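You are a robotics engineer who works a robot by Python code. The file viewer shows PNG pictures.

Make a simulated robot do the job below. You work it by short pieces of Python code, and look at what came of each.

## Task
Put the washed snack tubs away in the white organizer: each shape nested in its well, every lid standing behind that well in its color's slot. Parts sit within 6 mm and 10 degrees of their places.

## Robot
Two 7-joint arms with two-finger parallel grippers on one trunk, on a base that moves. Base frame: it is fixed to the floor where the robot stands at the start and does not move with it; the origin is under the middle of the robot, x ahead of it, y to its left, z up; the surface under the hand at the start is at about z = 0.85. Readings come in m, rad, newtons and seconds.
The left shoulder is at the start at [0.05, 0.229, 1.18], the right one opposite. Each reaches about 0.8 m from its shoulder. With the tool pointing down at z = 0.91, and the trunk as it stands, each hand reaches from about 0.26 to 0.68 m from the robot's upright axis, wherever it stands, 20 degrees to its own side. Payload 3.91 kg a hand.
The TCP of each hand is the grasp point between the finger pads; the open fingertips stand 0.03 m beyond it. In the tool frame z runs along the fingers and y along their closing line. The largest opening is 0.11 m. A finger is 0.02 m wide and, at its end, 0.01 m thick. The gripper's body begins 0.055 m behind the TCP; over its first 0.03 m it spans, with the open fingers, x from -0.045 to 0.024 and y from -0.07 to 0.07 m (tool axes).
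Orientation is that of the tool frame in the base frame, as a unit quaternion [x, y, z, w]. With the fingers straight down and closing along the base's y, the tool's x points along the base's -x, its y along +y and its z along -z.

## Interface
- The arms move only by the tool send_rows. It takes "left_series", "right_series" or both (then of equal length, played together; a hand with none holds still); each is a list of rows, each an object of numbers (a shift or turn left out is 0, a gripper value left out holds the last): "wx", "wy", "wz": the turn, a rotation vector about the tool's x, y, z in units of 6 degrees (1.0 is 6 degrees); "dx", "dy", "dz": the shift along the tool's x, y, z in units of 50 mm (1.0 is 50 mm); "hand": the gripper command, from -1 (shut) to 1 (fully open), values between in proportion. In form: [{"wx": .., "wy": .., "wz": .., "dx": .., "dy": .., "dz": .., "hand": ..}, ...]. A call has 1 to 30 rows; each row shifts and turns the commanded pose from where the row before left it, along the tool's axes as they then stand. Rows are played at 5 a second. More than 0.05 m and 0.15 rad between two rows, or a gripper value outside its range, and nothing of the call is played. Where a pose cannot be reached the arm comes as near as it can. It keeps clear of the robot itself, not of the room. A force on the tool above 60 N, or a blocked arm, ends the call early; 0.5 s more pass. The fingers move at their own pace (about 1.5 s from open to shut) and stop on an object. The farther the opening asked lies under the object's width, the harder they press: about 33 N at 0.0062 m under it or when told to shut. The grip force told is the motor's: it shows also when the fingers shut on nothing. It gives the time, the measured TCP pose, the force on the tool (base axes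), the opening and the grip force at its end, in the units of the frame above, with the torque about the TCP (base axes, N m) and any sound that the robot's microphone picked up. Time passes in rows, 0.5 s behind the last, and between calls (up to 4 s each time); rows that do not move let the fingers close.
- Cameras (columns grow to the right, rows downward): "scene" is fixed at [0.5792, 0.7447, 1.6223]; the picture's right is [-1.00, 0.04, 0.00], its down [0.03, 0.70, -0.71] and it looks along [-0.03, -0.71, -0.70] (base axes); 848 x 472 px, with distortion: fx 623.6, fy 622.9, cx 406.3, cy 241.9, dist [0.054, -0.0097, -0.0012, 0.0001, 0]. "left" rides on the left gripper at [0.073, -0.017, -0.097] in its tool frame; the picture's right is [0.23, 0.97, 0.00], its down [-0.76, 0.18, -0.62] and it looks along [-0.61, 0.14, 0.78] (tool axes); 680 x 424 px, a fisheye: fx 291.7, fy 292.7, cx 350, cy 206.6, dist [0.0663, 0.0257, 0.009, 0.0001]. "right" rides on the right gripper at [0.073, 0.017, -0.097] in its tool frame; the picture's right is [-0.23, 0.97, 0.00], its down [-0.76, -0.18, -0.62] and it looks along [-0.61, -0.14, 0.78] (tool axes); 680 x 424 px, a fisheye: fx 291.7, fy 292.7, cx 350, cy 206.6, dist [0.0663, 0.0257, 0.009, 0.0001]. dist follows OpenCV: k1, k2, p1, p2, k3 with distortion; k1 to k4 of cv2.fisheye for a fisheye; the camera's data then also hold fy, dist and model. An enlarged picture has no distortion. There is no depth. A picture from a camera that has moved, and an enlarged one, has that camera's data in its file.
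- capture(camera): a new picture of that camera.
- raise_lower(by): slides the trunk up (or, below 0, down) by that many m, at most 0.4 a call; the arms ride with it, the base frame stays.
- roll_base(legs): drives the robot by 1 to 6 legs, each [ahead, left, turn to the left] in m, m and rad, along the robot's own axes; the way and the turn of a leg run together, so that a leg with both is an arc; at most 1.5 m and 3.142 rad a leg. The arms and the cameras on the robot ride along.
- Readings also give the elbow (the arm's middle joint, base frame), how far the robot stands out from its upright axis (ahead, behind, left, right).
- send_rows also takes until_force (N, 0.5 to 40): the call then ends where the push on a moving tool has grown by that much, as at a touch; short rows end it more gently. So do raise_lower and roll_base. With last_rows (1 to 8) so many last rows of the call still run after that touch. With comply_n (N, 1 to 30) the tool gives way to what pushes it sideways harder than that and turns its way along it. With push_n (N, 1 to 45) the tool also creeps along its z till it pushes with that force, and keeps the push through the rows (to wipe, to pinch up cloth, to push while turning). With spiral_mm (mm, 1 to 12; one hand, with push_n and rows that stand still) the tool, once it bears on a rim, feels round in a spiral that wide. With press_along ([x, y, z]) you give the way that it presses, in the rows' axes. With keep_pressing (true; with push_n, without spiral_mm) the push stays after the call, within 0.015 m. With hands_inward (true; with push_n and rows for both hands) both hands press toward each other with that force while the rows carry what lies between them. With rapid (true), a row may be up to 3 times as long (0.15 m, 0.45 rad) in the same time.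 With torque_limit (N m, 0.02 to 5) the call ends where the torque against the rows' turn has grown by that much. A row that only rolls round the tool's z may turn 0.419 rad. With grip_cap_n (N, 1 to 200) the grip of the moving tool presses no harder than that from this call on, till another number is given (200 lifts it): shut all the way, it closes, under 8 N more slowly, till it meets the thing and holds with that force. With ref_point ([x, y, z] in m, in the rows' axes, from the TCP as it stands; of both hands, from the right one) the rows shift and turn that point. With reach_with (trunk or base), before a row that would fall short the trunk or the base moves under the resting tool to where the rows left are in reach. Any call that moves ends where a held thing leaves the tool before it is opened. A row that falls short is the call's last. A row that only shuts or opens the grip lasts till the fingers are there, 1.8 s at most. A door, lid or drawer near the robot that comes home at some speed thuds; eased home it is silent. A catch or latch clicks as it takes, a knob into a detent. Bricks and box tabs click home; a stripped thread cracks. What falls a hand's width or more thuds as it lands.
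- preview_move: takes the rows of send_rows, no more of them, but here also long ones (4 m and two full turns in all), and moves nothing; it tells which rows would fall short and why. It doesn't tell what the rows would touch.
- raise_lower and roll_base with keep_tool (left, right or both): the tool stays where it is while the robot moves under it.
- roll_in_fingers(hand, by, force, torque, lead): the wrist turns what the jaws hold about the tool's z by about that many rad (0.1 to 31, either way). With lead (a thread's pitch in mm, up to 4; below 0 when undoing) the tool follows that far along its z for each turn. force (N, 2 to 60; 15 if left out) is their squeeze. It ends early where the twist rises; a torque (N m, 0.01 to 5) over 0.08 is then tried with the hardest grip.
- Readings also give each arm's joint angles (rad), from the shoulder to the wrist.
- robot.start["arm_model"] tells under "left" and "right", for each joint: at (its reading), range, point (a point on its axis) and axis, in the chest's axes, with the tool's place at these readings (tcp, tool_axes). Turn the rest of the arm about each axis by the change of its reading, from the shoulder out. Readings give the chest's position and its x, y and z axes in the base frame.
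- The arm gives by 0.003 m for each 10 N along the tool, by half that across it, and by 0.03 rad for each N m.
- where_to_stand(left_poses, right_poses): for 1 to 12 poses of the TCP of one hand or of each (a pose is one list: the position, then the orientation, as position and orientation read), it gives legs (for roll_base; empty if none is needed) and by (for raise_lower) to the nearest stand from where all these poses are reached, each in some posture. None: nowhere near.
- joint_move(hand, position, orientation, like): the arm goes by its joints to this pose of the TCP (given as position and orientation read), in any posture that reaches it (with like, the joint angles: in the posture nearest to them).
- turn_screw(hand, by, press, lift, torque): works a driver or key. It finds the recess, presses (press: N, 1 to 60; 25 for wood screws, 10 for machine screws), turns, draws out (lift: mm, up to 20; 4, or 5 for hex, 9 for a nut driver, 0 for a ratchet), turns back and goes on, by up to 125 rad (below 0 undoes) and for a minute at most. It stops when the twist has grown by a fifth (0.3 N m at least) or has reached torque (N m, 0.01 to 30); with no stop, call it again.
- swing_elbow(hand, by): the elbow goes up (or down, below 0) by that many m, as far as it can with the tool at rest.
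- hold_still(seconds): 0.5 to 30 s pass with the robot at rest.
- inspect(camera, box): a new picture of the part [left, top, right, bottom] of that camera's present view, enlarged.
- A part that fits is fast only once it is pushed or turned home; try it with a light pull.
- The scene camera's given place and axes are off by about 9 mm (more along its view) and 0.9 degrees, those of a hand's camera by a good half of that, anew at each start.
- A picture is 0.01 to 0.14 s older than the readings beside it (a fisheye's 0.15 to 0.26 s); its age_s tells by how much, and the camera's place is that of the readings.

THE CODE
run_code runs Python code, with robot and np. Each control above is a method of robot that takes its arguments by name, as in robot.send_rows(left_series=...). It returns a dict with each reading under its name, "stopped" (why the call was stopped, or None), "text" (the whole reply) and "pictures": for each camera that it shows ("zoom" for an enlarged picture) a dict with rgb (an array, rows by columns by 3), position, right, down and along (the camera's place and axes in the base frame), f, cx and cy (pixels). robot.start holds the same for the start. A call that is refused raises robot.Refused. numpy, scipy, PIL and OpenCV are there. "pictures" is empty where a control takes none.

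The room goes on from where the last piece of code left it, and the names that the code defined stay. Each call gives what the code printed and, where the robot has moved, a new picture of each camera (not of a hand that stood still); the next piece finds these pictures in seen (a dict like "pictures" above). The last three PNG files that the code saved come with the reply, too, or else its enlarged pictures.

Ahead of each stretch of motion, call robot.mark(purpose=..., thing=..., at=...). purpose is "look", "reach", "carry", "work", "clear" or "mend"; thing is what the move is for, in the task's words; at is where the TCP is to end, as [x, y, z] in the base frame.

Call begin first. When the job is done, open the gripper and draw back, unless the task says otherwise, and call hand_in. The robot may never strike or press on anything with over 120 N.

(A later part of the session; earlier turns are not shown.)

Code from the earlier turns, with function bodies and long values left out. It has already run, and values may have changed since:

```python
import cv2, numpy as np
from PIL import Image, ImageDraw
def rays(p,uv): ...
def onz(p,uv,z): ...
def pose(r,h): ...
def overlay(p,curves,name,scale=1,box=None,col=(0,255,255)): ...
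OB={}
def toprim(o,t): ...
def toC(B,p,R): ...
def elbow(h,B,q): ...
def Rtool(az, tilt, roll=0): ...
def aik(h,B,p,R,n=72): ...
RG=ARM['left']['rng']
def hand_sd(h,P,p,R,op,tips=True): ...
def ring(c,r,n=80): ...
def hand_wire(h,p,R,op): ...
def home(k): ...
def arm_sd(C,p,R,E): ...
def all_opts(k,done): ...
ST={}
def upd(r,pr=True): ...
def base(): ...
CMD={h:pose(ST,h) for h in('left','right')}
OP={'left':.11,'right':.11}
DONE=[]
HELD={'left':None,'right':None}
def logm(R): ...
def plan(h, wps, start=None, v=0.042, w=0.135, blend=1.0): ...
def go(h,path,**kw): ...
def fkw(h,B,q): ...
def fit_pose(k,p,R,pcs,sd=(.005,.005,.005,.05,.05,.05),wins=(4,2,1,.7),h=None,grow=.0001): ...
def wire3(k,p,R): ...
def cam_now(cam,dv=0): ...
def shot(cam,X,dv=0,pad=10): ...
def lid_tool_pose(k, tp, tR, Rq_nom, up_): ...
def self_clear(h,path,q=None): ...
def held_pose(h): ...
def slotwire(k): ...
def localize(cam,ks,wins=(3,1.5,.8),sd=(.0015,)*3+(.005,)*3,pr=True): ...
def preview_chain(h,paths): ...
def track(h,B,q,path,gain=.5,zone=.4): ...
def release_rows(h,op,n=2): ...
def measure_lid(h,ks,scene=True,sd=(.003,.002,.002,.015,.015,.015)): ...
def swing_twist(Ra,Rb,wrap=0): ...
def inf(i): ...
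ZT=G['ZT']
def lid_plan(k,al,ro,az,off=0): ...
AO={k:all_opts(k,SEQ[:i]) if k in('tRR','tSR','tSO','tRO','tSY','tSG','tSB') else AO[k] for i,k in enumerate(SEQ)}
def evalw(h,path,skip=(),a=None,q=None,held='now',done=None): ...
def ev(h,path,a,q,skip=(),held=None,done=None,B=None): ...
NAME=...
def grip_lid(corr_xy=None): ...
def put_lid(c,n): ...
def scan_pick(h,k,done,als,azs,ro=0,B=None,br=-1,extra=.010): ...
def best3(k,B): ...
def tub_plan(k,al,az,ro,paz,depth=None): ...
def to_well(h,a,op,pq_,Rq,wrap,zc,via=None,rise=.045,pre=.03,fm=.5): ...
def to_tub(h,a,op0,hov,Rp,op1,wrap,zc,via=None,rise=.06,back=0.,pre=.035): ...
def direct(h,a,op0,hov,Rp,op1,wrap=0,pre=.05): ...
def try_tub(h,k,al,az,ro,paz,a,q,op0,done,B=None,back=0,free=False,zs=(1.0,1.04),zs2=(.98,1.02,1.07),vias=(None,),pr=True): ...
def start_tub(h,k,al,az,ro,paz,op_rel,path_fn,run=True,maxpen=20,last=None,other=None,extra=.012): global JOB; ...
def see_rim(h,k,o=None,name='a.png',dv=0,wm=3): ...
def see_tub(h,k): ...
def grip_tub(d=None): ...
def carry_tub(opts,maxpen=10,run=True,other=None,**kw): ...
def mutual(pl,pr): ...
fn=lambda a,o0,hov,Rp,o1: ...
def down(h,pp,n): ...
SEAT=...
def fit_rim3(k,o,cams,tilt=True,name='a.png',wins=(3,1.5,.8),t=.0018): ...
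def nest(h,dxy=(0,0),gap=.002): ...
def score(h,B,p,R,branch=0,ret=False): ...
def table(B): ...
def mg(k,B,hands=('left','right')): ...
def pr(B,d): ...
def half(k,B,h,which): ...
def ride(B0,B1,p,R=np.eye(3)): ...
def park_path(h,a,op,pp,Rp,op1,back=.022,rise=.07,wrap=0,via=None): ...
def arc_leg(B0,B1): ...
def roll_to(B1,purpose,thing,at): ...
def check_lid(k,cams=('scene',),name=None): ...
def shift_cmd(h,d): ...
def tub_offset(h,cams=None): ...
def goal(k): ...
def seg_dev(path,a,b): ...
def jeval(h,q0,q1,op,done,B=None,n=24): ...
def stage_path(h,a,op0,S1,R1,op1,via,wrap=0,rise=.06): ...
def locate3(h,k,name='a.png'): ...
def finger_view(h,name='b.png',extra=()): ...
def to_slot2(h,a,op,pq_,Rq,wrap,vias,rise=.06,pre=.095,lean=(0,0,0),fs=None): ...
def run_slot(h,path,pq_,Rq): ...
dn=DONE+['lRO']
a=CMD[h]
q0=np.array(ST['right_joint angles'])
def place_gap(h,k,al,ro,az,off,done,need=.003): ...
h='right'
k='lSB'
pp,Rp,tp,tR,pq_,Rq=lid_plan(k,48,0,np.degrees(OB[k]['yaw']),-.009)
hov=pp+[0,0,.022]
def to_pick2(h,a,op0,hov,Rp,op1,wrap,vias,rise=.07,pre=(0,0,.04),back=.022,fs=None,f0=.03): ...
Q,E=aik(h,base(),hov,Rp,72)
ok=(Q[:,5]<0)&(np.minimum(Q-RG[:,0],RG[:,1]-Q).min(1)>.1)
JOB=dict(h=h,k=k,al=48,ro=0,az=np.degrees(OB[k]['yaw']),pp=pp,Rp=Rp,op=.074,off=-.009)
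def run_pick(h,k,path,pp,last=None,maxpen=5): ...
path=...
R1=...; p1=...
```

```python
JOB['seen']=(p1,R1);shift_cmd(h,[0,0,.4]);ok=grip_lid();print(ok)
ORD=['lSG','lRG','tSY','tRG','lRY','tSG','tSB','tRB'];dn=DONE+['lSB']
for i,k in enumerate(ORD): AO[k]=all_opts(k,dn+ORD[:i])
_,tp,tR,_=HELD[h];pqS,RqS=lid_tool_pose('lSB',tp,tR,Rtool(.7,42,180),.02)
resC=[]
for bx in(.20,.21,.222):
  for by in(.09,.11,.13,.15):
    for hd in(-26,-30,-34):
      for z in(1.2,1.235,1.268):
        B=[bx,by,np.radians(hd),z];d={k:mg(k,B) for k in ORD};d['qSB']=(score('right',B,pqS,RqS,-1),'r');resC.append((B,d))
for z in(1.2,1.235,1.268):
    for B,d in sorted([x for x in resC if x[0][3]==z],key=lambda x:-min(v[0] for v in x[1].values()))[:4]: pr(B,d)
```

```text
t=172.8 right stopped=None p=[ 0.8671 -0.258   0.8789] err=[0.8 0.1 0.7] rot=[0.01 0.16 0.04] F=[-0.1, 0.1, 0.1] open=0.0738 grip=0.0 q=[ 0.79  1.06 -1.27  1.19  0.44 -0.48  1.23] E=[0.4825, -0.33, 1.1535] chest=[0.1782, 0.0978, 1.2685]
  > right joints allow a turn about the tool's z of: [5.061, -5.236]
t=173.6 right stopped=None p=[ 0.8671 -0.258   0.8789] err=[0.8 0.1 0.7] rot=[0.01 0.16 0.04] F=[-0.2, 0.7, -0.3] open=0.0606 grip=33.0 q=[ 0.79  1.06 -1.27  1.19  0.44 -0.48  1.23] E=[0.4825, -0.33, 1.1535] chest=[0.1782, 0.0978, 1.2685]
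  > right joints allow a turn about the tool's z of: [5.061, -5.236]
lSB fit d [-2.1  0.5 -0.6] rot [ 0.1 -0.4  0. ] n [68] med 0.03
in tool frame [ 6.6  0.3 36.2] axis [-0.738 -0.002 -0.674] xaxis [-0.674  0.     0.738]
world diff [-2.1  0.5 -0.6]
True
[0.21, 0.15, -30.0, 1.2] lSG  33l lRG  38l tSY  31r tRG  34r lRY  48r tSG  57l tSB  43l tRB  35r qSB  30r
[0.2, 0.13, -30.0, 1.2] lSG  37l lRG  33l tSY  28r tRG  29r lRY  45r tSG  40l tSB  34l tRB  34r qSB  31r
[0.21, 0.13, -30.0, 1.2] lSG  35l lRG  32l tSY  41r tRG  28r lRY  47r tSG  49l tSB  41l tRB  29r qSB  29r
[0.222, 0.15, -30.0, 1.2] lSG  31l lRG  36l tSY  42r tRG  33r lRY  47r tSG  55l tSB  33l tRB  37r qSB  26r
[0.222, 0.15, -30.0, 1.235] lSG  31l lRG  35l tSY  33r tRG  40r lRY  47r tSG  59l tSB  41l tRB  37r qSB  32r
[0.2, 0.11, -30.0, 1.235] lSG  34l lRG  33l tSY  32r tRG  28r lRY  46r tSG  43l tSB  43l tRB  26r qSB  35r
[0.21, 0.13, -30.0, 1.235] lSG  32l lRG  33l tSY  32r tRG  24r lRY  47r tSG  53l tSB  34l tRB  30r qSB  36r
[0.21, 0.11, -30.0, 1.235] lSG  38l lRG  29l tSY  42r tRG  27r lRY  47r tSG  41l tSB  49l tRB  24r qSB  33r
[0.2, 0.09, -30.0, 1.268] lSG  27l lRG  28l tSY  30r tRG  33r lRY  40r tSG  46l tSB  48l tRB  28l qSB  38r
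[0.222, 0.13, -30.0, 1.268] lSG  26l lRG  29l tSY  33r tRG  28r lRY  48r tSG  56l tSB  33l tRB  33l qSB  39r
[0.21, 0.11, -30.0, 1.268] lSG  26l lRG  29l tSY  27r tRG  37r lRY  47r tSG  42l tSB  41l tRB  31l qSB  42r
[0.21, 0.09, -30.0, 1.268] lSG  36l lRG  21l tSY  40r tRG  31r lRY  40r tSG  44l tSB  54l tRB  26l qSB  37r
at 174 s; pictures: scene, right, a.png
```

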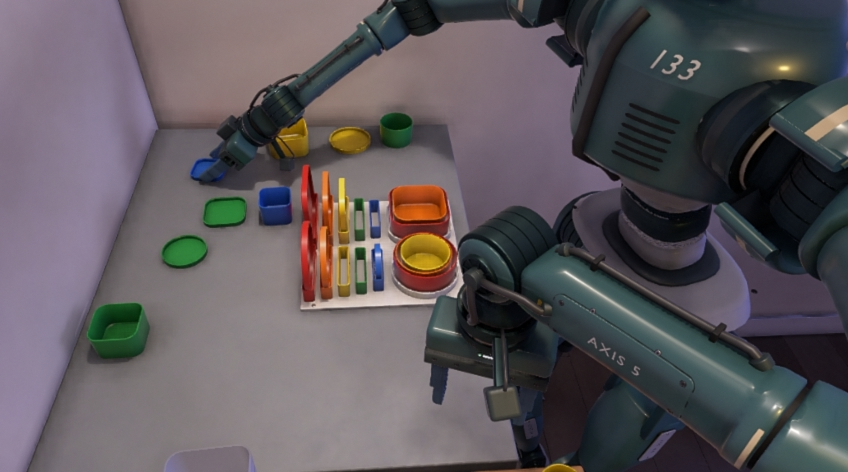

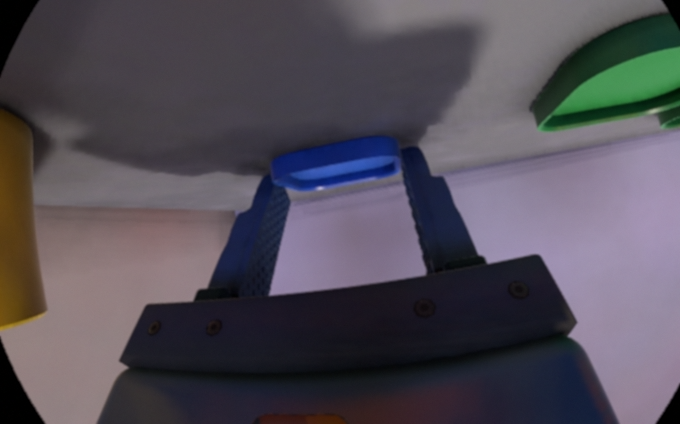

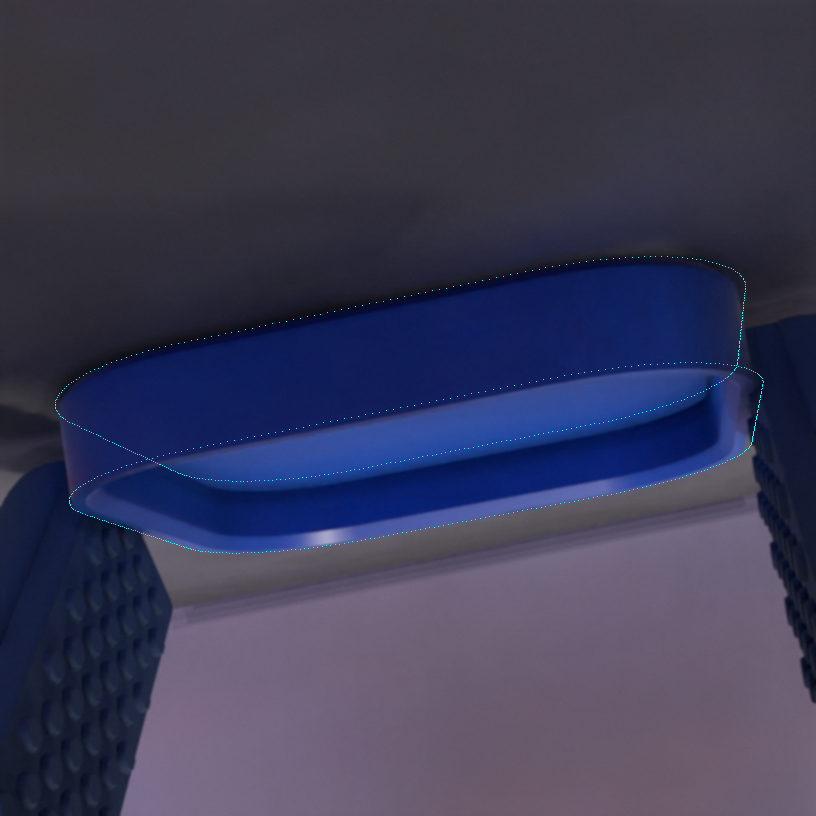

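```python
pc=cam_now('scene');BA=[0.1555,0.1275,-0.4311,1.2781]
def on_lat(B,uvs,lat):
    n=np.array([-np.sin(B[2]),np.cos(B[2]),0]);d=rays(pc,uvs);t=(lat-(pc['position']-[B[0],B[1],0])@n)/(d@n);P=pc['position']+d*t[:,None]
    return np.array([np.r_[toC(B,p,np.eye(3))[0][:2],p[2]] for p in P])
for lat in(.16,.18,.2): print('plate',lat,on_lat(BA,[(655,401),(613,377),(597,405),(580,433)],lat).round(3).tolist())
for lat in(.10,.13): print('thigh',lat,on_lat(BA,[(587,383),(565,402),(549,430),(545,447),(520,450)],lat).round(3).tolist())
for lat in(0,.06,.12): print('pelvis',lat,on_lat(BA,[(612,280),(615,315),(630,338)],lat).round(3).tolist())
# table front edge
print(onz(pc,[(492,330),(517,455)],ZT).round(3))
im=Image.fromarray(robot.capture(camera='left')['pictures']['left']['rgb']);im.resize((1360,848),Image.LANCZOS).point(lambda v:min(255,v*1.6)).save('a.png')
```

```text
plate 0.16 [[-0.035, 0.16, 0.855], [0.027, 0.16, 0.878], [0.032, 0.16, 0.802], [0.038, 0.16, 0.715]]
plate 0.18 [[-0.029, 0.18, 0.882], [0.031, 0.18, 0.904], [0.035, 0.18, 0.831], [0.042, 0.18, 0.747]]
plate 0.2 [[-0.023, 0.2, 0.909], [0.035, 0.2, 0.93], [0.039, 0.2, 0.859], [0.045, 0.2, 0.778]]
thigh 0.1 [[0.048, 0.1, 0.765], [0.069, 0.1, 0.695], [0.078, 0.1, 0.597], [0.075, 0.1, 0.537], [0.116, 0.1, 0.495]]
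thigh 0.13 [[0.052, 0.13, 0.806], [0.072, 0.13, 0.739], [0.081, 0.13, 0.645], [0.078, 0.13, 0.588], [0.117, 0.13, 0.548]]
pelvis 0 [[0.057, 0.0, 0.904], [0.033, 0.0, 0.829], [-0.002, 0.0, 0.785]]
pelvis 0.06 [[0.063, 0.06, 0.962], [0.042, 0.06, 0.893], [0.009, 0.06, 0.853]]
pelvis 0.12 [[0.069, 0.12, 1.021], [0.05, 0.12, 0.958], [0.02, 0.12, 0.922]]
[[0.396 0.152 0.85 ]
 [0.396 0.356 0.85 ]]
at 174 s; pictures: a.png
```

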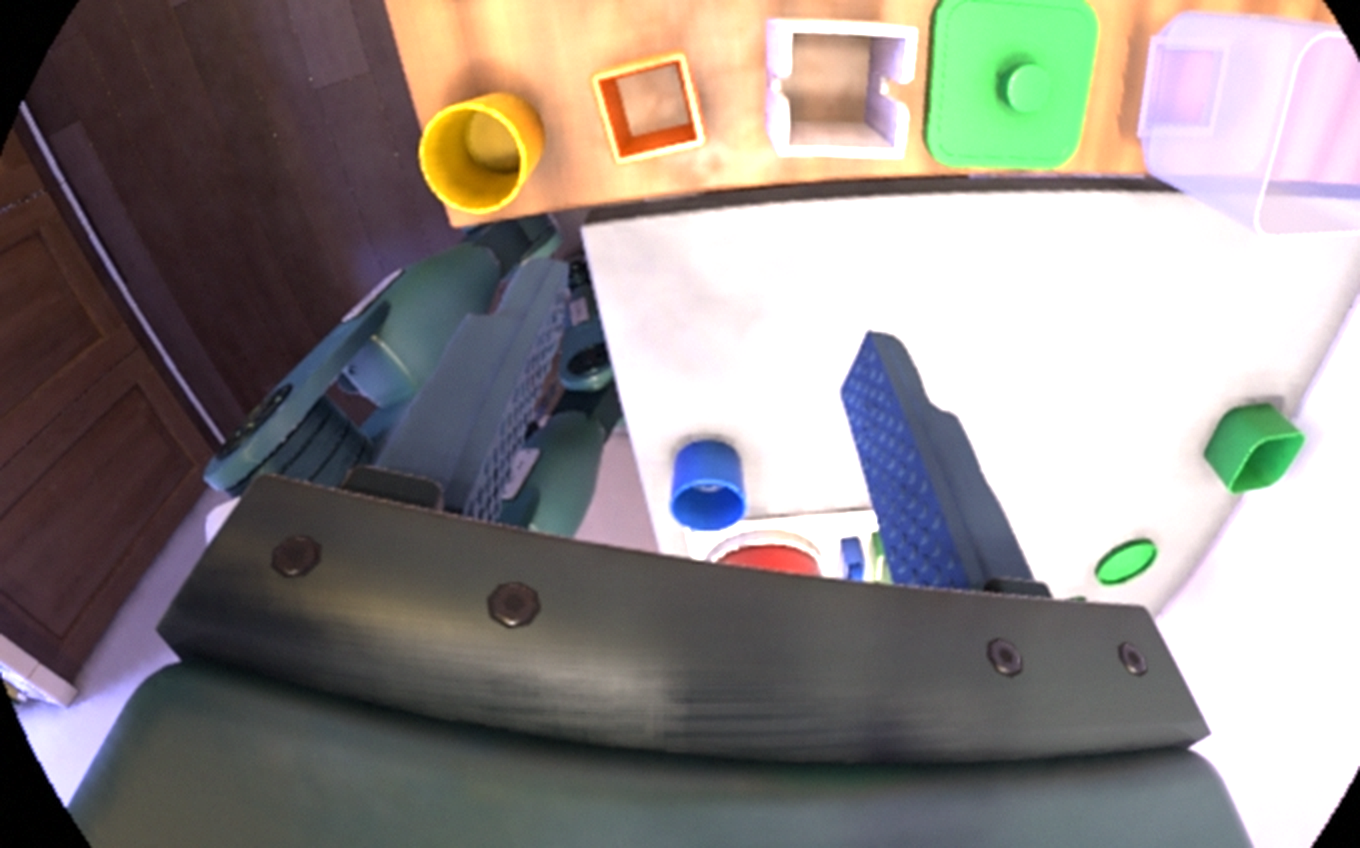

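```python
h='right';BC=[.217,.115,np.radians(-30),1.2685];B0=base();q0=np.array(ST['right_joint angles']);ql=np.array(ST['left_joint angles']);a=CMD[h]
_,tp,tR,w_=HELD[h];pq_,Rq=lid_tool_pose('lSB',tp,tR,Rtool(.7,42,180),.036);print(pq_)
def arm_cloud(hh,B,q,op):
    p,R=fkw(hh,B,q);E=elbow(hh,B,q);W=p-.19*R[:,2];return np.vstack([hand_wire(hh,p,R,op)[::3]]+[ring(W+(E-W)*t,.055,24) for t in np.linspace(0,1,7)])
def between(B,qr,ql,opr=.07,opl=.07):
    C=arm_cloud('left',B,ql,opl);p,R=fkw('right',B,qr);return min(min(hand_sd('right',C,p,R,opr).values()),arm_sd(C,p,R,elbow('right',B,qr)))
for K_,fr in(((.80,-.06,1.04),.55),((.82,-.10,1.03),.55),((.82,-.10,1.03),.3),((.84,-.13,1.0),.3)):
  for wr in(0,1):
    f=swing_twist(a[1],Rq,wr);RK=f(fr);p1=plan(h,[(a[0]+[.004,.012,.05],a[1],.8),((a[0]+K_)/2+[.025,.01,.03],f(fr*.4)),(np.array(K_),RK)]);pen,i=ev(h,p1,a,q0,held=HELD[h],done=DONE);q=i['q'];ey=[];dd=[]
    for t in np.linspace(0,1,11)[1:]:
        B=list(np.array(B0)+(np.array(BC)-B0)*t);q=track(h,B,q,[(np.array(K_),RK,0)]*2)[-1][0];ey.append(elbow(h,B,q)[1]);dd.append(between(B,q,ql))
    p2=plan(h,[((np.array(K_)+pq_)/2*[1,1,0]+[0,0,1.055],f(fr+(1-fr)*.6)),(pq_+[.01,0,.08],f(.98)),(pq_+[0,0,.035],Rq),(pq_,Rq,.6)],start=(np.array(K_),RK));pen2,i2=ev(h,p2,(np.array(K_),RK),q,held=HELD[h],done=DONE,B=BC)
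    d2=min(between(BC,t[0],ql) for t in track(h,BC,q,p2))
    print(K_,fr,wr,'\n  ',inf(i),'\n   keep ey',round(min(ey),3),'gap',round(min(dd),3),q.round(2),'\n  ',inf(i2),'gap',round(d2,3))
```

```text
[ 0.5463 -0.089   0.9467]
(0.8, -0.06, 1.04) 0.55 0 
   n=17 pen=0.1 clr=[21.0, 3.0, 389.0] mg=0.23 q4=1.22 ey=-0.337 q=[0.71, 0.9, -0.76, 1.88, 0.44, -1.37, 2.77] 
   keep ey -0.282 gap 0.058 [ 1.05 -0.12 -1.11  1.16  0.42 -1.14  2.38] 
   n=15 pen=9.2 clr=[21.0, 10.0, 376.0] mg=0.06 q4=1.19 ey=-0.214 q=[-0.2, -0.24, -0.42, 2.14, -0.13, -1.33, 2.86] gap 0.057
(0.8, -0.06, 1.04) 0.55 1 
   n=17 pen=0.1 clr=[21.0, 4.0, 389.0] mg=0.63 q4=1.22 ey=-0.338 q=[1.35, 1.05, -1.6, 1.88, 0.62, -1.17, -0.32] 
   keep ey -0.308 gap 0.058 [ 1.38 -0.05 -1.61  1.16  0.78 -0.94 -0.74] 
   n=15 pen=0.2 clr=[21.0, 10.0, 377.0] mg=0.29 q4=1.19 ey=-0.347 q=[1.5, 0.39, -2.19, 2.14, 0.29, -1.07, -1.38] gap 0.058
(0.82, -0.1, 1.03) 0.55 0 
   n=17 pen=0.1 clr=[21.0, 3.0, 434.0] mg=0.26 q4=1.22 ey=-0.337 q=[0.71, 0.99, -0.78, 1.8, 0.51, -1.23, 2.74] 
   keep ey -0.304 gap 0.101 [ 1.1  -0.1  -1.11  1.03  0.51 -1.03  2.3 ] 
   n=15 pen=9.4 clr=[21.0, 10.0, 391.0] mg=0.06 q4=1.07 ey=-0.231 q=[-0.2, -0.24, -0.42, 2.14, -0.13, -1.33, 2.86] gap 0.095
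(0.82, -0.1, 1.03) 0.55 1 
   n=17 pen=0.1 clr=[21.0, 4.0, 434.0] mg=0.71 q4=1.22 ey=-0.337 q=[1.34, 1.11, -1.61, 1.8, 0.64, -1.04, -0.4] 
   keep ey -0.323 gap 0.101 [ 1.38 -0.04 -1.62  1.03  0.86 -0.84 -0.87] 
   n=15 pen=0.2 clr=[21.0, 10.0, 391.0] mg=0.29 q4=1.07 ey=-0.348 q=[1.49, 0.39, -2.18, 2.14, 0.29, -1.08, -1.38] gap 0.093
(0.82, -0.1, 1.03) 0.3 0 
   n=11 pen=0.1 clr=[21.0, 3.0, 413.0] mg=0.7 q4=1.22 ey=-0.337 q=[0.86, 1.04, -1.0, 1.81, 0.5, -1.19, 2.1] 
   keep ey -0.314 gap 0.081 [ 1.16 -0.06 -1.25  1.05  0.55 -0.99  1.66] 
   n=20 pen=7.3 clr=[21.0, 10.0, 390.0] mg=0.06 q4=1.07 ey=-0.243 q=[-0.2, -0.24, -0.42, 2.14, -0.13, -1.33, 2.86] gap 0.061
(0.82, -0.1, 1.03) 0.3 1 
   n=11 pen=0.1 clr=[21.0, 4.0, 428.0] mg=0.7 q4=1.22 ey=-0.337 q=[1.19, 1.1, -1.44, 1.81, 0.57, -1.11, 0.38] 
   keep ey -0.322 gap 0.096 [ 1.31 -0.04 -1.51  1.05  0.72 -0.89 -0.07] 
   n=21 pen=0.1 clr=[21.0, 10.0, 391.0] mg=0.29 q4=1.07 ey=-0.336 q=[1.56, 0.34, -2.25, 2.14, 0.29, -1.05, -1.3] gap 0.092
(0.84, -0.13, 1.0) 0.3 0 
   n=11 pen=0.1 clr=[21.0, 3.0, 454.0] mg=0.83 q4=1.22 ey=-0.336 q=[0.82, 1.06, -1.01, 1.68, 0.5, -1.05, 2.07] 
   keep ey -0.318 gap 0.121 [ 1.15 -0.1  -1.24  0.83  0.6  -0.83  1.54] 
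   n=20 pen=7.8 clr=[21.0, 10.0, 393.0] mg=0.06 q4=0.87 ey=-0.249 q=[-0.19, -0.24, -0.42, 2.14, -0.13, -1.33, 2.87] gap 0.086
(0.84, -0.13, 1.0) 0.3 1 
   n=11 pen=0.1 clr=[21.0, 4.0, 463.0] mg=0.83 q4=1.22 ey=-0.336 q=[1.16, 1.11, -1.47, 1.68, 0.56, -0.96, 0.36] 
   keep ey -0.325 gap 0.13 [ 1.28 -0.08 -1.54  0.83  0.8  -0.74 -0.2 ] 
   n=21 pen=0.7 clr=[21.0, 10.0, 393.0] mg=0.29 q4=0.87 ey=-0.336 q=[1.56, 0.34, -2.25, 2.14, 0.29, -1.05, -1.29] gap 0.105
at 174 s; pictures: none, as the robot has not moved
```

```python
K_=np.array([.82,-.10,1.03]);fr=.4;f=swing_twist(a[1],Rq,1);RK=f(fr)
p1=plan(h,[(a[0]+[.004,.012,.05],a[1],.8),((a[0]+K_)/2+[.025,.01,.03],f(fr*.4)),(K_,RK)]);i=evalw(h,p1)
if i['pen']<3 and preview_chain(h,[p1]):
    robot.mark(purpose='carry',thing=NAME['lSB'],at=[float(x) for x in pq_-[0,0,.03]]);r=go(h,p1)
    if not r['stopped']:
        B0=base();oldL=CMD['left'];leg=arc_leg(B0,[BC[0],BC[1],np.radians(-30.6),0]);print(leg)
        r=upd(robot.roll_base(legs=[leg],keep_tool='right'),False);B2=base();print(r['text'])
        CMD['left']=ride(B0,B2,*oldL)
        for hh in('left','right'):
            pm,Rm=pose(r,hh);print(hh,((pm-CMD[hh][0])*1000).round(1),np.degrees(logm(Rm@CMD[hh][1].T)).round(2))
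```

```text
n=14 pen=0.1 clr=[21.0, 3.0, 430.0] mg=0.71 q4=1.22 ey=-0.337 q=[1.25, 1.11, -1.5, 1.81, 0.6, -1.08, 0.07]
   hand [24, 40, 40, 40, 40, 40, 40, 40, 40, 40, 40, 40, 40, 40]
   held [7, 27, 40, 40, 40, 40, 40, 40, 40, 40, 40, 40, 40, 40]
preview: every row is in reach 
t=176.8 right stopped=None p=[ 0.8197 -0.0984  1.0294] err=[-0.3  1.6 -0.6] rot=[-0.11  0.32  0.02] F=[0.1, 0.8, -0.6] open=0.0606 grip=32.9 q=[ 1.27  1.1  -1.53  1.8   0.61 -1.08  0.08] E=[0.5104, -0.3256, 1.2224] chest=[0.1783, 0.0978, 1.2687]
  > right joints allow a turn about the tool's z of: [4.538, -3.491]
[0.0372262794324478, 0.022585654510689102, -0.81390884930769]
time_s: 184.0
left_position: [0.6076, 0.2368, 1.0862]
left_orientation: [0.933, 0.36, 0.0, 0.0]
left_wrist_force: [0.2, 0.1, 0.0]
left_moment: [-0.01, -0.01, 0.01]
left_opening: 0.071
left_gripper_force: 0.1
left_joint angles: [1.7, 1.0, -1.698, 2.173, 1.616, -1.515, -1.019]
left_elbow: [0.5305, 0.5301, 1.2908]
right_position: [0.8222, -0.0946, 1.0305]
right_orientation: [-0.518, 0.762, -0.24, 0.305]
right_wrist_force: [0.5, 0.2, -1.0]
right_moment: [0.0, 0.0, -0.02]
right_opening: 0.0606
right_gripper_force: 32.5
right_joint angles: [1.337, 0.375, -1.557, 1.354, 0.681, -0.983, -0.169]
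right_elbow: [0.4605, -0.2748, 1.2024]
trunk travel left (down, up): [-0.49, 0.013]
robot x, y, heading: [0.1994, 0.1149, -0.217]
stands out: [0.702, 0.295, 0.54, 0.386]
chest position: [0.1992, 0.1126, 1.2708]
chest axes: [[0.9758, -0.2188, 0.0], [0.2188, 0.9758, 0.0], [0.0, 0.0, 1.0]]
stops so far: 1
stopped in leg 1: the robot was blocked (the scanner: something stands in the base's way); the commanded pose is now the measured one
left [ 1.6 -1.4 -0.3] [-0.    0.    0.16]
right [2.2 5.4 0.5] [-0.16 -0.13  0.15]
at 184 s; pictures: scene, right, left
```

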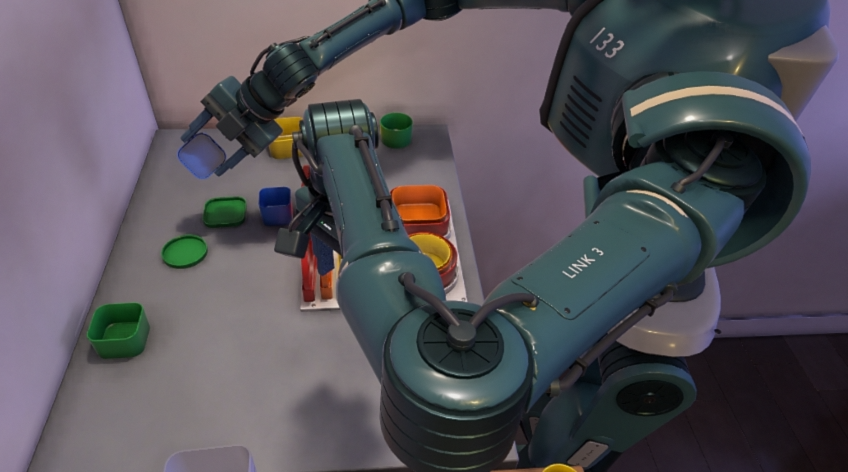

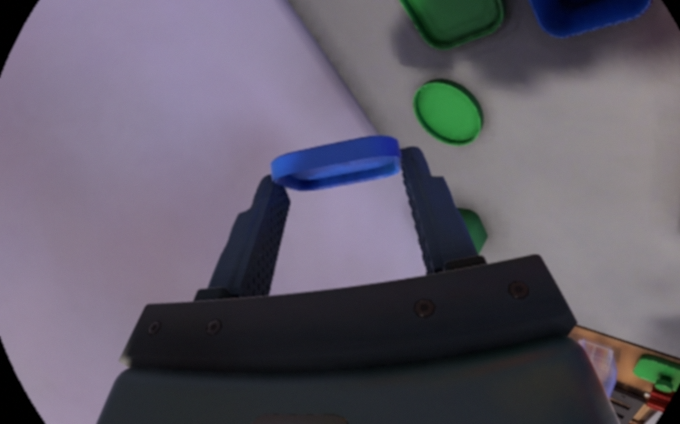

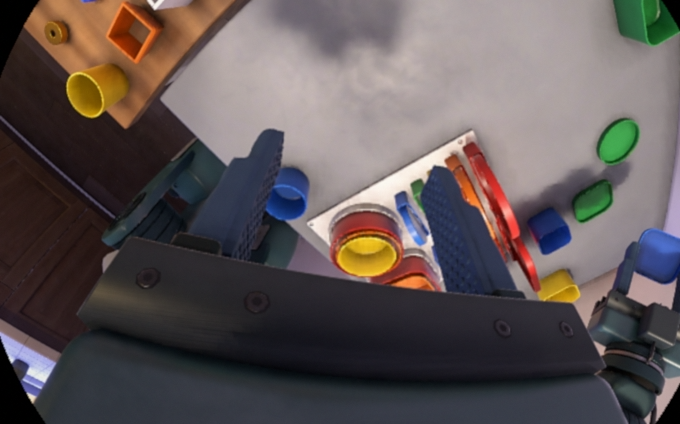

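```python
for hh in('left','right'): CMD[hh]=pose(ST,hh)
for k in('tSG','tSB'): see_rim('scene',k,name=None)
for k in('lRG','lSG'):
    p_,R_=home(k);z=shot('scene',np.vstack(wire3(k,p_,R_)));fit_pose(k,p_,R_,[z],sd=(.005,.005,.0005,.001,.001,.03),h=None)
LEGS=np.array([[.44,.32],[.35,.40],[.44,-.37]]);B0=base();print(np.linalg.norm(LEGS-B0[:2],axis=1))
resC=[]
for bx in(.19,.20,.21,.22):
  for by in(.05,.065,.08,.09,.10):
    if np.linalg.norm(LEGS-[bx,by],axis=1).min()<.331: continue
    for hd in(-27,-30,-33):
        for z in(1.24,1.27):
            B=[bx,by,np.radians(hd),z];d={k:mg(k,B) for k in ORD};d['qSB']=(score('right',B,pqS,RqS,-1),'r');resC.append((B,d))
for z in(1.24,1.27):
    for B,d in sorted([x for x in resC if x[0][3]==z],key=lambda x:-min(v[0] for v in x[1].values()))[:5]: pr(B,d)
```

```text
tSG scene rim d [ 0.6 -1.1 -1.2] yaw 1.6 n 160 med 0.08
tSB scene rim d [ 0.6 -0.2 -0.2] yaw 4.5 n 54 med 0.07
lRG fit d [-0.5  1.  -0.1] rot [0.  0.  0.6] n [123] med 0.05
lSG fit d [  6.2 -19.2 -17.3] rot [0.  0.  0.1] n [82] med 0.08
[0.3178 0.3246 0.5393]
[0.19, 0.05, -27.0, 1.24] lSG  37l lRG  22l tSY  28r tRG  22l lRY  33r tSG  48l tSB  55l tRB  20l qSB  27r
[0.2, 0.09, -30.0, 1.24] lSG  41l lRG  28l tSY  40r tRG  19r lRY  40r tSG  47l tSB  55l tRB  22l qSB  30r
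[0.19, 0.065, -30.0, 1.24] lSG  40l lRG  23l tSY  28r tRG  21l lRY  33r tSG  49l tSB  56l tRB  19l qSB  30r
[0.19, 0.1, -30.0, 1.24] lSG  26l lRG  32l tSY  24r tRG  19r lRY  44r tSG  46l tSB  42l tRB  29r qSB  35r
[0.2, 0.09, -33.0, 1.24] lSG  41l lRG  25l tSY  25r tRG  25r lRY  35r tSG  47l tSB  59l tRB  18l qSB  33r
[0.2, 0.09, -30.0, 1.27] lSG  25l lRG  28l tSY  29r tRG  33r lRY  40r tSG  46l tSB  47l tRB  29l qSB  39r
[0.19, 0.065, -30.0, 1.27] lSG  28l lRG  25l tSY  29r tRG  29r lRY  34l tSG  50l tSB  56l tRB  26l qSB  34r
[0.2, 0.08, -30.0, 1.27] lSG  30l lRG  24l tSY  32r tRG  33r lRY  37r tSG  48l tSB  54l tRB  27l qSB  37r
[0.21, 0.08, -27.0, 1.27] lSG  27l lRG  20l tSY  45r tRG  28r lRY  40r tSG  43l tSB  49l tRB  28l qSB  34r
[0.19, 0.05, -30.0, 1.27] lSG  34l lRG  19l tSY  27r tRG  24l lRY  30l tSG  47l tSB  54l tRB  23l qSB  31r
at 184 s; pictures: 597_zoom.png, 599_zoom.png, 601_zoom.png
```

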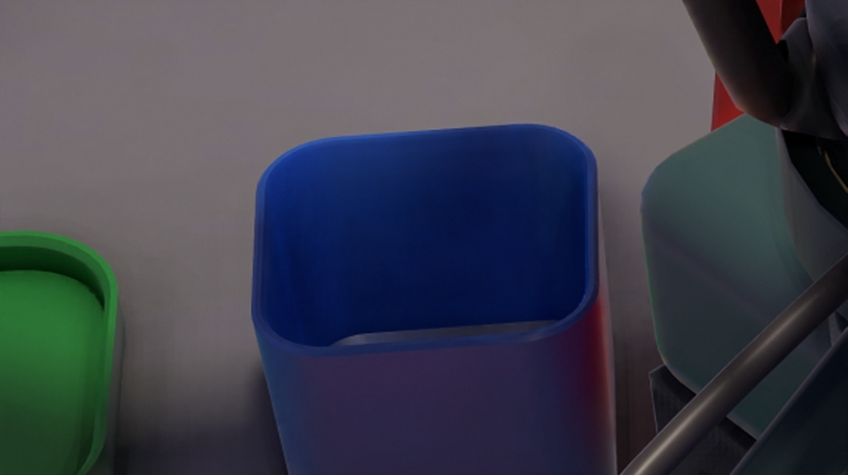

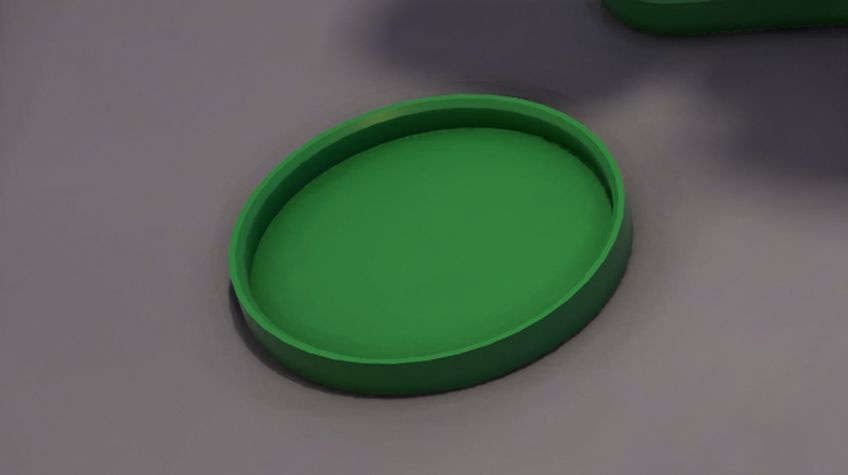

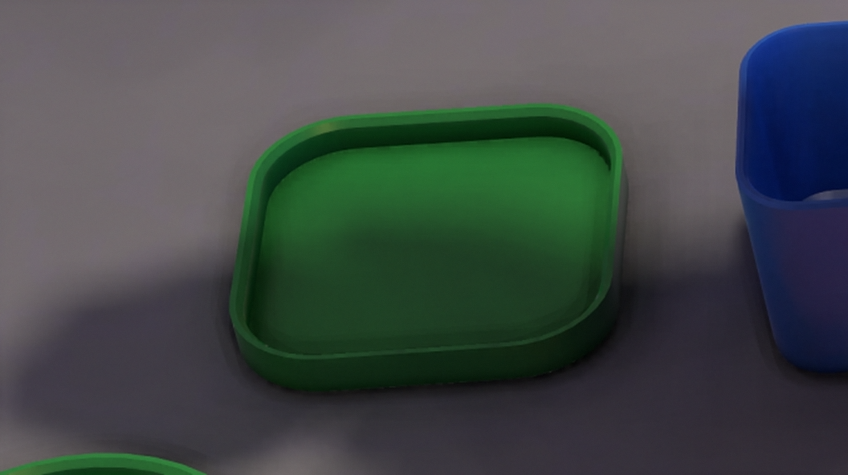

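```python
h='right';BC=[.2,.087,np.radians(-30),1.2705];B0=base();q=np.array(ST['right_joint angles']);ql=np.array(ST['left_joint angles']);a=CMD[h];ey=[];dd=[]
for t in np.linspace(0,1,7)[1:]:
    B=list(np.array(B0)+(np.array(BC)-B0)*t);q=track(h,B,q,[a+(0,)]*2)[-1][0];ey.append(elbow(h,B,q)[1]);dd.append(between(B,q,ql))
print(np.round(ey,3),np.round(dd,3),q.round(2))
def slot_from(a,pq_,Rq,via,fm=.6,pre=(.01,0,.08),wrap=0):
    f=swing_twist(a[1],Rq,wrap);return plan(h,[(np.array(via),f(fm)),(pq_+pre,f(.98)),(pq_+[0,0,.03],Rq),(pq_,Rq,.6)],start=a)
for via in((.70,-.10,1.06),(.70,-.14,1.05),(.68,-.12,1.06)):
  for pre in((.01,0,.08),(.025,0,.07),(.04,0,.07)):
    p2=slot_from(a,pq_,Rq,via,pre=pre);pen2,i2=ev(h,p2,a,q,held=HELD[h],done=DONE,B=BC);tr=track(h,BC,q,p2);print(via,pre,inf(i2),'gap',round(min(between(BC,t[0],ql) for t in tr),3),elbow(h,BC,i2['q']).round(3))
```

```text
[-0.27  -0.262 -0.253 -0.243 -0.232 -0.219] [0.195 0.17  0.145 0.12  0.096 0.073] [ 1.34 -0.18 -1.57  0.87  0.8  -0.84 -0.41]
(0.7, -0.1, 1.06) (0.01, 0, 0.08) n=19 pen=0.2 clr=[21.0, 10.0, 219.0] mg=0.24 q4=0.9 ey=-0.343 q=[1.54, 0.24, -2.22, 2.07, 0.35, -1.08, -1.29] gap 0.066 [ 0.364 -0.338  1.25 ]
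(0.7, -0.1, 1.06) (0.025, 0, 0.07) n=19 pen=16.9 clr=[21.0, 10.0, 219.0] mg=0.24 q4=0.9 ey=-0.339 q=[1.54, 0.24, -2.21, 2.07, 0.35, -1.08, -1.29] gap 0.066 [ 0.364 -0.338  1.25 ]
(0.7, -0.1, 1.06) (0.04, 0, 0.07) n=19 pen=75.8 clr=[21.0, 10.0, 219.0] mg=0.24 q4=0.9 ey=-0.339 q=[1.54, 0.24, -2.21, 2.07, 0.34, -1.08, -1.29] gap 0.066 [ 0.364 -0.338  1.249]
(0.7, -0.14, 1.05) (0.01, 0, 0.08) n=19 pen=3.7 clr=[21.0, 10.0, 220.0] mg=0.24 q4=0.9 ey=-0.351 q=[1.53, 0.24, -2.21, 2.07, 0.34, -1.08, -1.3] gap 0.073 [ 0.363 -0.339  1.247]
(0.7, -0.14, 1.05) (0.025, 0, 0.07) n=19 pen=63.1 clr=[21.0, 10.0, 220.0] mg=0.24 q4=0.9 ey=-0.347 q=[1.53, 0.24, -2.21, 2.07, 0.34, -1.08, -1.3] gap 0.073 [ 0.363 -0.339  1.247]
(0.7, -0.14, 1.05) (0.04, 0, 0.07) n=19 pen=130.8 clr=[21.0, 10.0, 220.0] mg=0.24 q4=0.9 ey=-0.344 q=[1.53, 0.24, -2.21, 2.07, 0.34, -1.08, -1.3] gap 0.073 [ 0.363 -0.34   1.247]
(0.68, -0.12, 1.06) (0.01, 0, 0.08) n=19 pen=0.2 clr=[21.0, 10.0, 220.0] mg=0.24 q4=0.91 ey=-0.348 q=[1.54, 0.24, -2.21, 2.07, 0.34, -1.08, -1.29] gap 0.07 [ 0.364 -0.338  1.249]
(0.68, -0.12, 1.06) (0.025, 0, 0.07) n=19 pen=0.2 clr=[21.0, 10.0, 220.0] mg=0.24 q4=0.9 ey=-0.344 q=[1.54, 0.24, -2.21, 2.07, 0.34, -1.08, -1.29] gap 0.07 [ 0.364 -0.338  1.249]
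(0.68, -0.12, 1.06) (0.04, 0, 0.07) n=19 pen=33.1 clr=[21.0, 10.0, 220.0] mg=0.25 q4=0.91 ey=-0.342 q=[1.54, 0.24, -2.21, 2.07, 0.34, -1.08, -1.29] gap 0.07 [ 0.364 -0.338  1.249]
at 184 s; pictures: none, as the robot has not moved
```

```python
B0=base();oldL=CMD['left'];leg=arc_leg(B0,[BC[0],BC[1],np.radians(-30.3),0]);print(leg)
robot.mark(purpose='carry',thing=NAME['lSB'],at=[float(x) for x in pq_-[0,0,.03]])
r=upd(robot.roll_base(legs=[leg],keep_tool='right'),False);B2=base();print(r['text'])
CMD['left']=ride(B0,B2,*oldL)
for hh in('left','right'):
    pm,Rm=pose(r,hh);print(hh,((pm-CMD[hh][0])*1000).round(1),np.degrees(logm(Rm@CMD[hh][1].T)).round(2))
```

```text
[0.010154228265866753, -0.023624372465653173, -0.3082568846811774]
time_s: 187.3
left_position: [0.6262, 0.0837, 1.0865]
left_orientation: [0.977, 0.213, -0.001, -0.001]
left_wrist_force: [0.0, 0.1, 0.5]
left_moment: [-0.01, 0.01, 0.03]
left_opening: 0.071
left_gripper_force: 0.0
left_joint angles: [1.702, 1.0, -1.696, 2.173, 1.62, -1.518, -1.019]
left_elbow: [0.6439, 0.3824, 1.2916]
right_position: [0.8237, -0.093, 1.0306]
right_orientation: [-0.519, 0.762, -0.24, 0.304]
right_wrist_force: [1.7, -0.1, -0.6]
right_moment: [0.06, 0.01, 0.0]
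right_opening: 0.0606
right_gripper_force: 32.9
right_joint angles: [1.332, -0.183, -1.548, 0.869, 0.78, -0.857, -0.421]
right_elbow: [0.4196, -0.2187, 1.199]
trunk travel left (down, up): [-0.489, 0.014]
robot x, y, heading: [0.2032, 0.0855, -0.526]
stands out: [0.678, 0.295, 0.54, 0.295]
chest position: [0.2015, 0.0857, 1.2692]
chest axes: [[0.8647, -0.5022, -0.0002], [0.5022, 0.8647, 0.0001], [0.0001, -0.0002, 1.0]]
stops so far: 1
left [-2.1  2.4  1.9] [ 0.09  0.14 -0.09]
right [1.5 1.6 0.1] [-0.09  0.11  0.06]
at 187 s; pictures: scene, left
```

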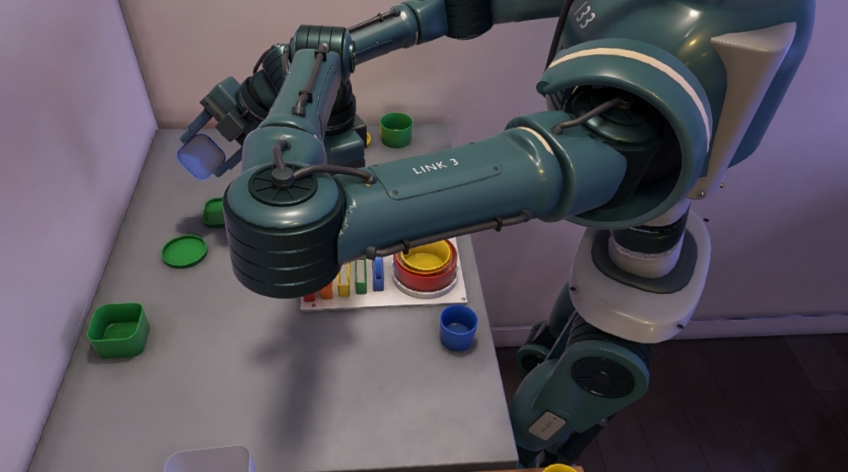

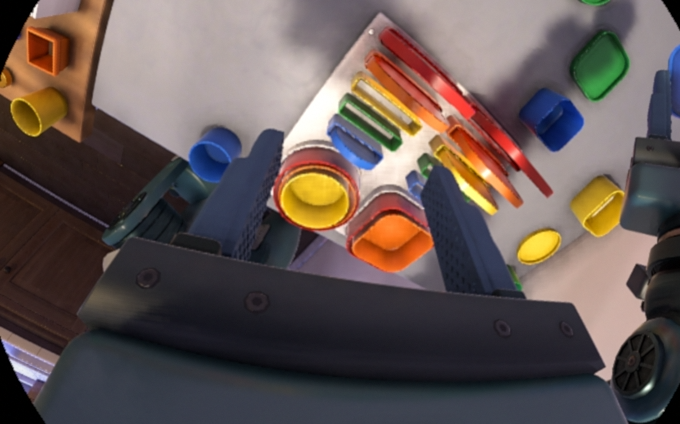

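```python
shift_cmd('right',[1,1,0]);shift_cmd('left',[-1,1.2,1]);a=CMD[h]
p2=slot_from(a,pq_,Rq,(.69,-.115,1.06),pre=(.012,0,.075));i=evalw(h,p2);print(self_clear(h,p2))
if i['pen']<3 and run_slot(h,p2,pq_,Rq): c,n=measure_lid(h,['sSB','sSG'],scene=False)
```

```text
n=19 pen=0.2 clr=[21.0, 10.0, 66.0] mg=0.24 q4=0.9 ey=-0.348 q=[1.53, 0.24, -2.2, 2.07, 0.35, -1.09, -1.3]
   hand [40, 40, 40, 40, 40, 40, 40, 40, 40, 40, 40, 40, 40, 40, 40, 40, 40, 25, 20]
   held [40, 40, 40, 40, 40, 40, 40, 40, 39, 33, 27, 21, 27, 29, 30, 31, 27, 15, 10]
other arm clearance 0.066 2
0.06566363329918146
preview: every row is in reach 
t=191.5 right stopped=None p=[ 0.547  -0.0884  0.9465] err=[ 0.7  0.6 -0.2] rot=[-0.18  0.16  0.09] F=[0.1, 0.1, 0.3] open=0.0606 grip=32.8 q=[ 1.55  0.23 -2.21  2.08  0.36 -1.09 -1.29] E=[0.3666, -0.3397, 1.2501] chest=[0.201, 0.0865, 1.2666]
  > right joints allow a turn about the tool's z of: [4.712, -2.269]
  > stops so far: 1
localize right [ 0.1  0.3 -0.1] [ 0.   -0.03  0.08] [23, 80] med 0.14
by grasp: lSB centre off [-0.3 -0.1 36. ] bottom x off -0.3 yaw 0.1 lean -0.0 spin -0.0
lSB fit d [ 0.9 -0.1 -0.9] rot [-1.6  0.6 -0.2] n [109] med 0.09
lSB centre off [ 0.5 -0.2 35.1] bottom x off 0.2 yaw -0.2 lean 0.6 spin -1.7
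at 191 s; pictures: scene, right, a.png
```

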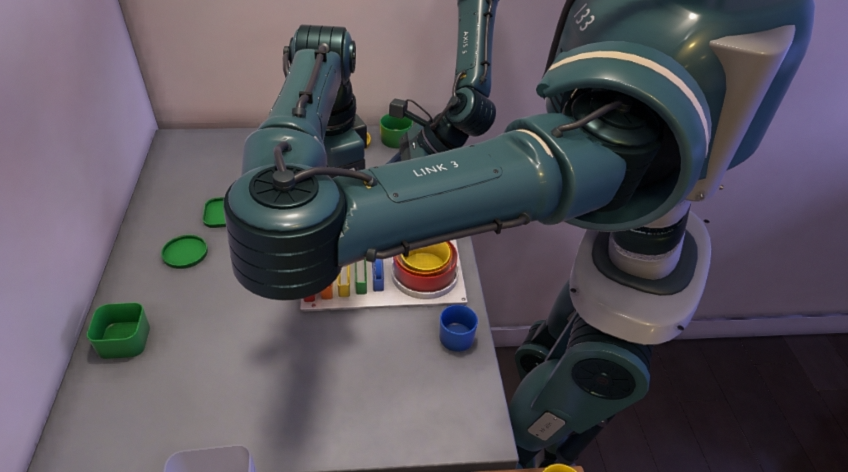

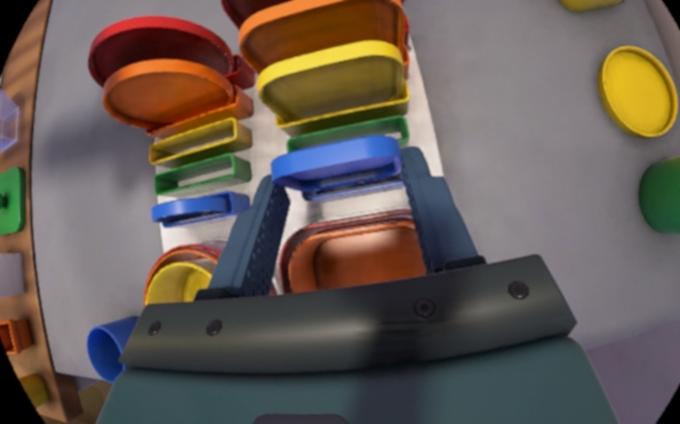

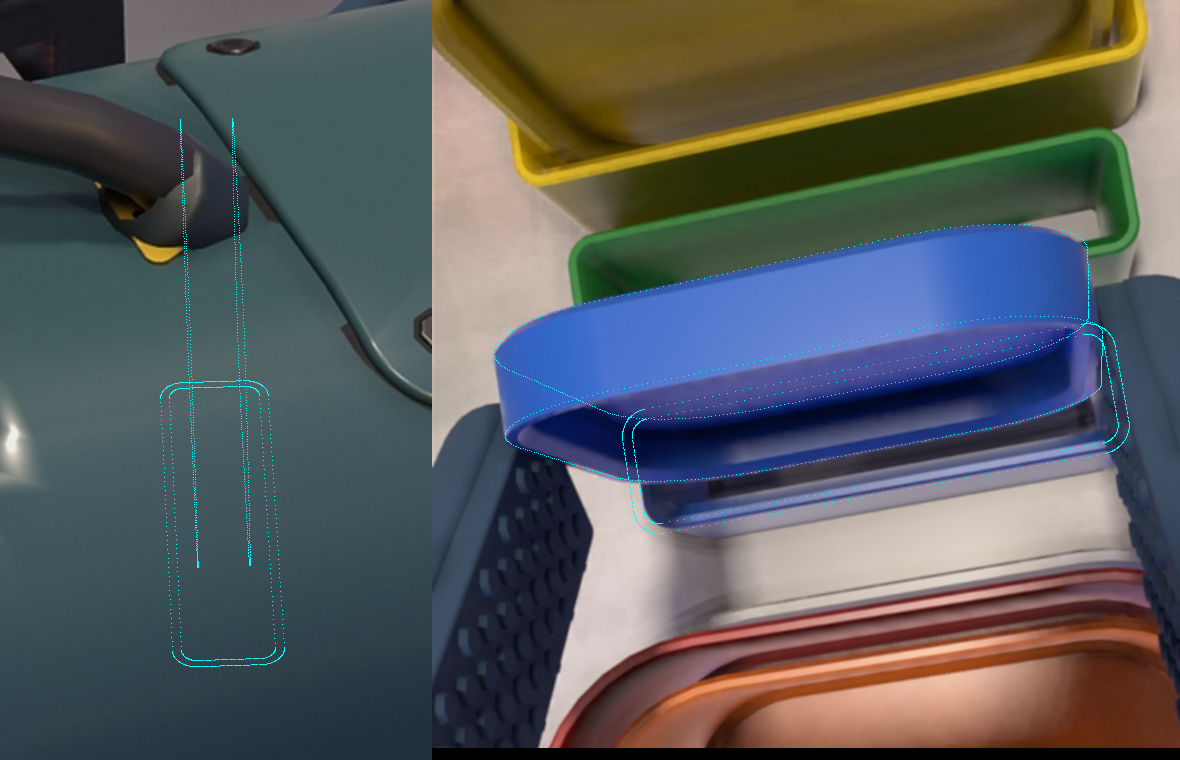

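```python
X=np.vstack(slotwire('lSB')+slotwire('lSY'));z=shot(h,X,pad=20);overlay(z,slotwire('lSB')+slotwire('lSG')+slotwire('lSY')+toprim(SEAT['tSR'],.0018)[:2],'a.png',1.4)
X=np.vstack(slotwire('lRG')+slotwire('lRY'));z=shot(h,X,pad=10);overlay(z,slotwire('lRG')+slotwire('lRY')+slotwire('lRB'),'b.png',1.0)
X=np.vstack(slotwire('lSB')+wire3('lSB',*held_pose(h)));z=shot('left',X,pad=10)
if z is not None: overlay(z,slotwire('lSB')+slotwire('lSG')+wire3('lSB',*held_pose(h)),'c.png',1.0)
print(localize(h,['sSG','sRG','sRY']))
```

```text
localize right [-1.   1.2 -2.9] [-0.   -0.19  0.15] [84, 158, 160] med 0.08
[-0.001   0.0012 -0.0029 -0.0001 -0.0034  0.0027]
at 191 s; pictures: a.png, b.png, c.png
```

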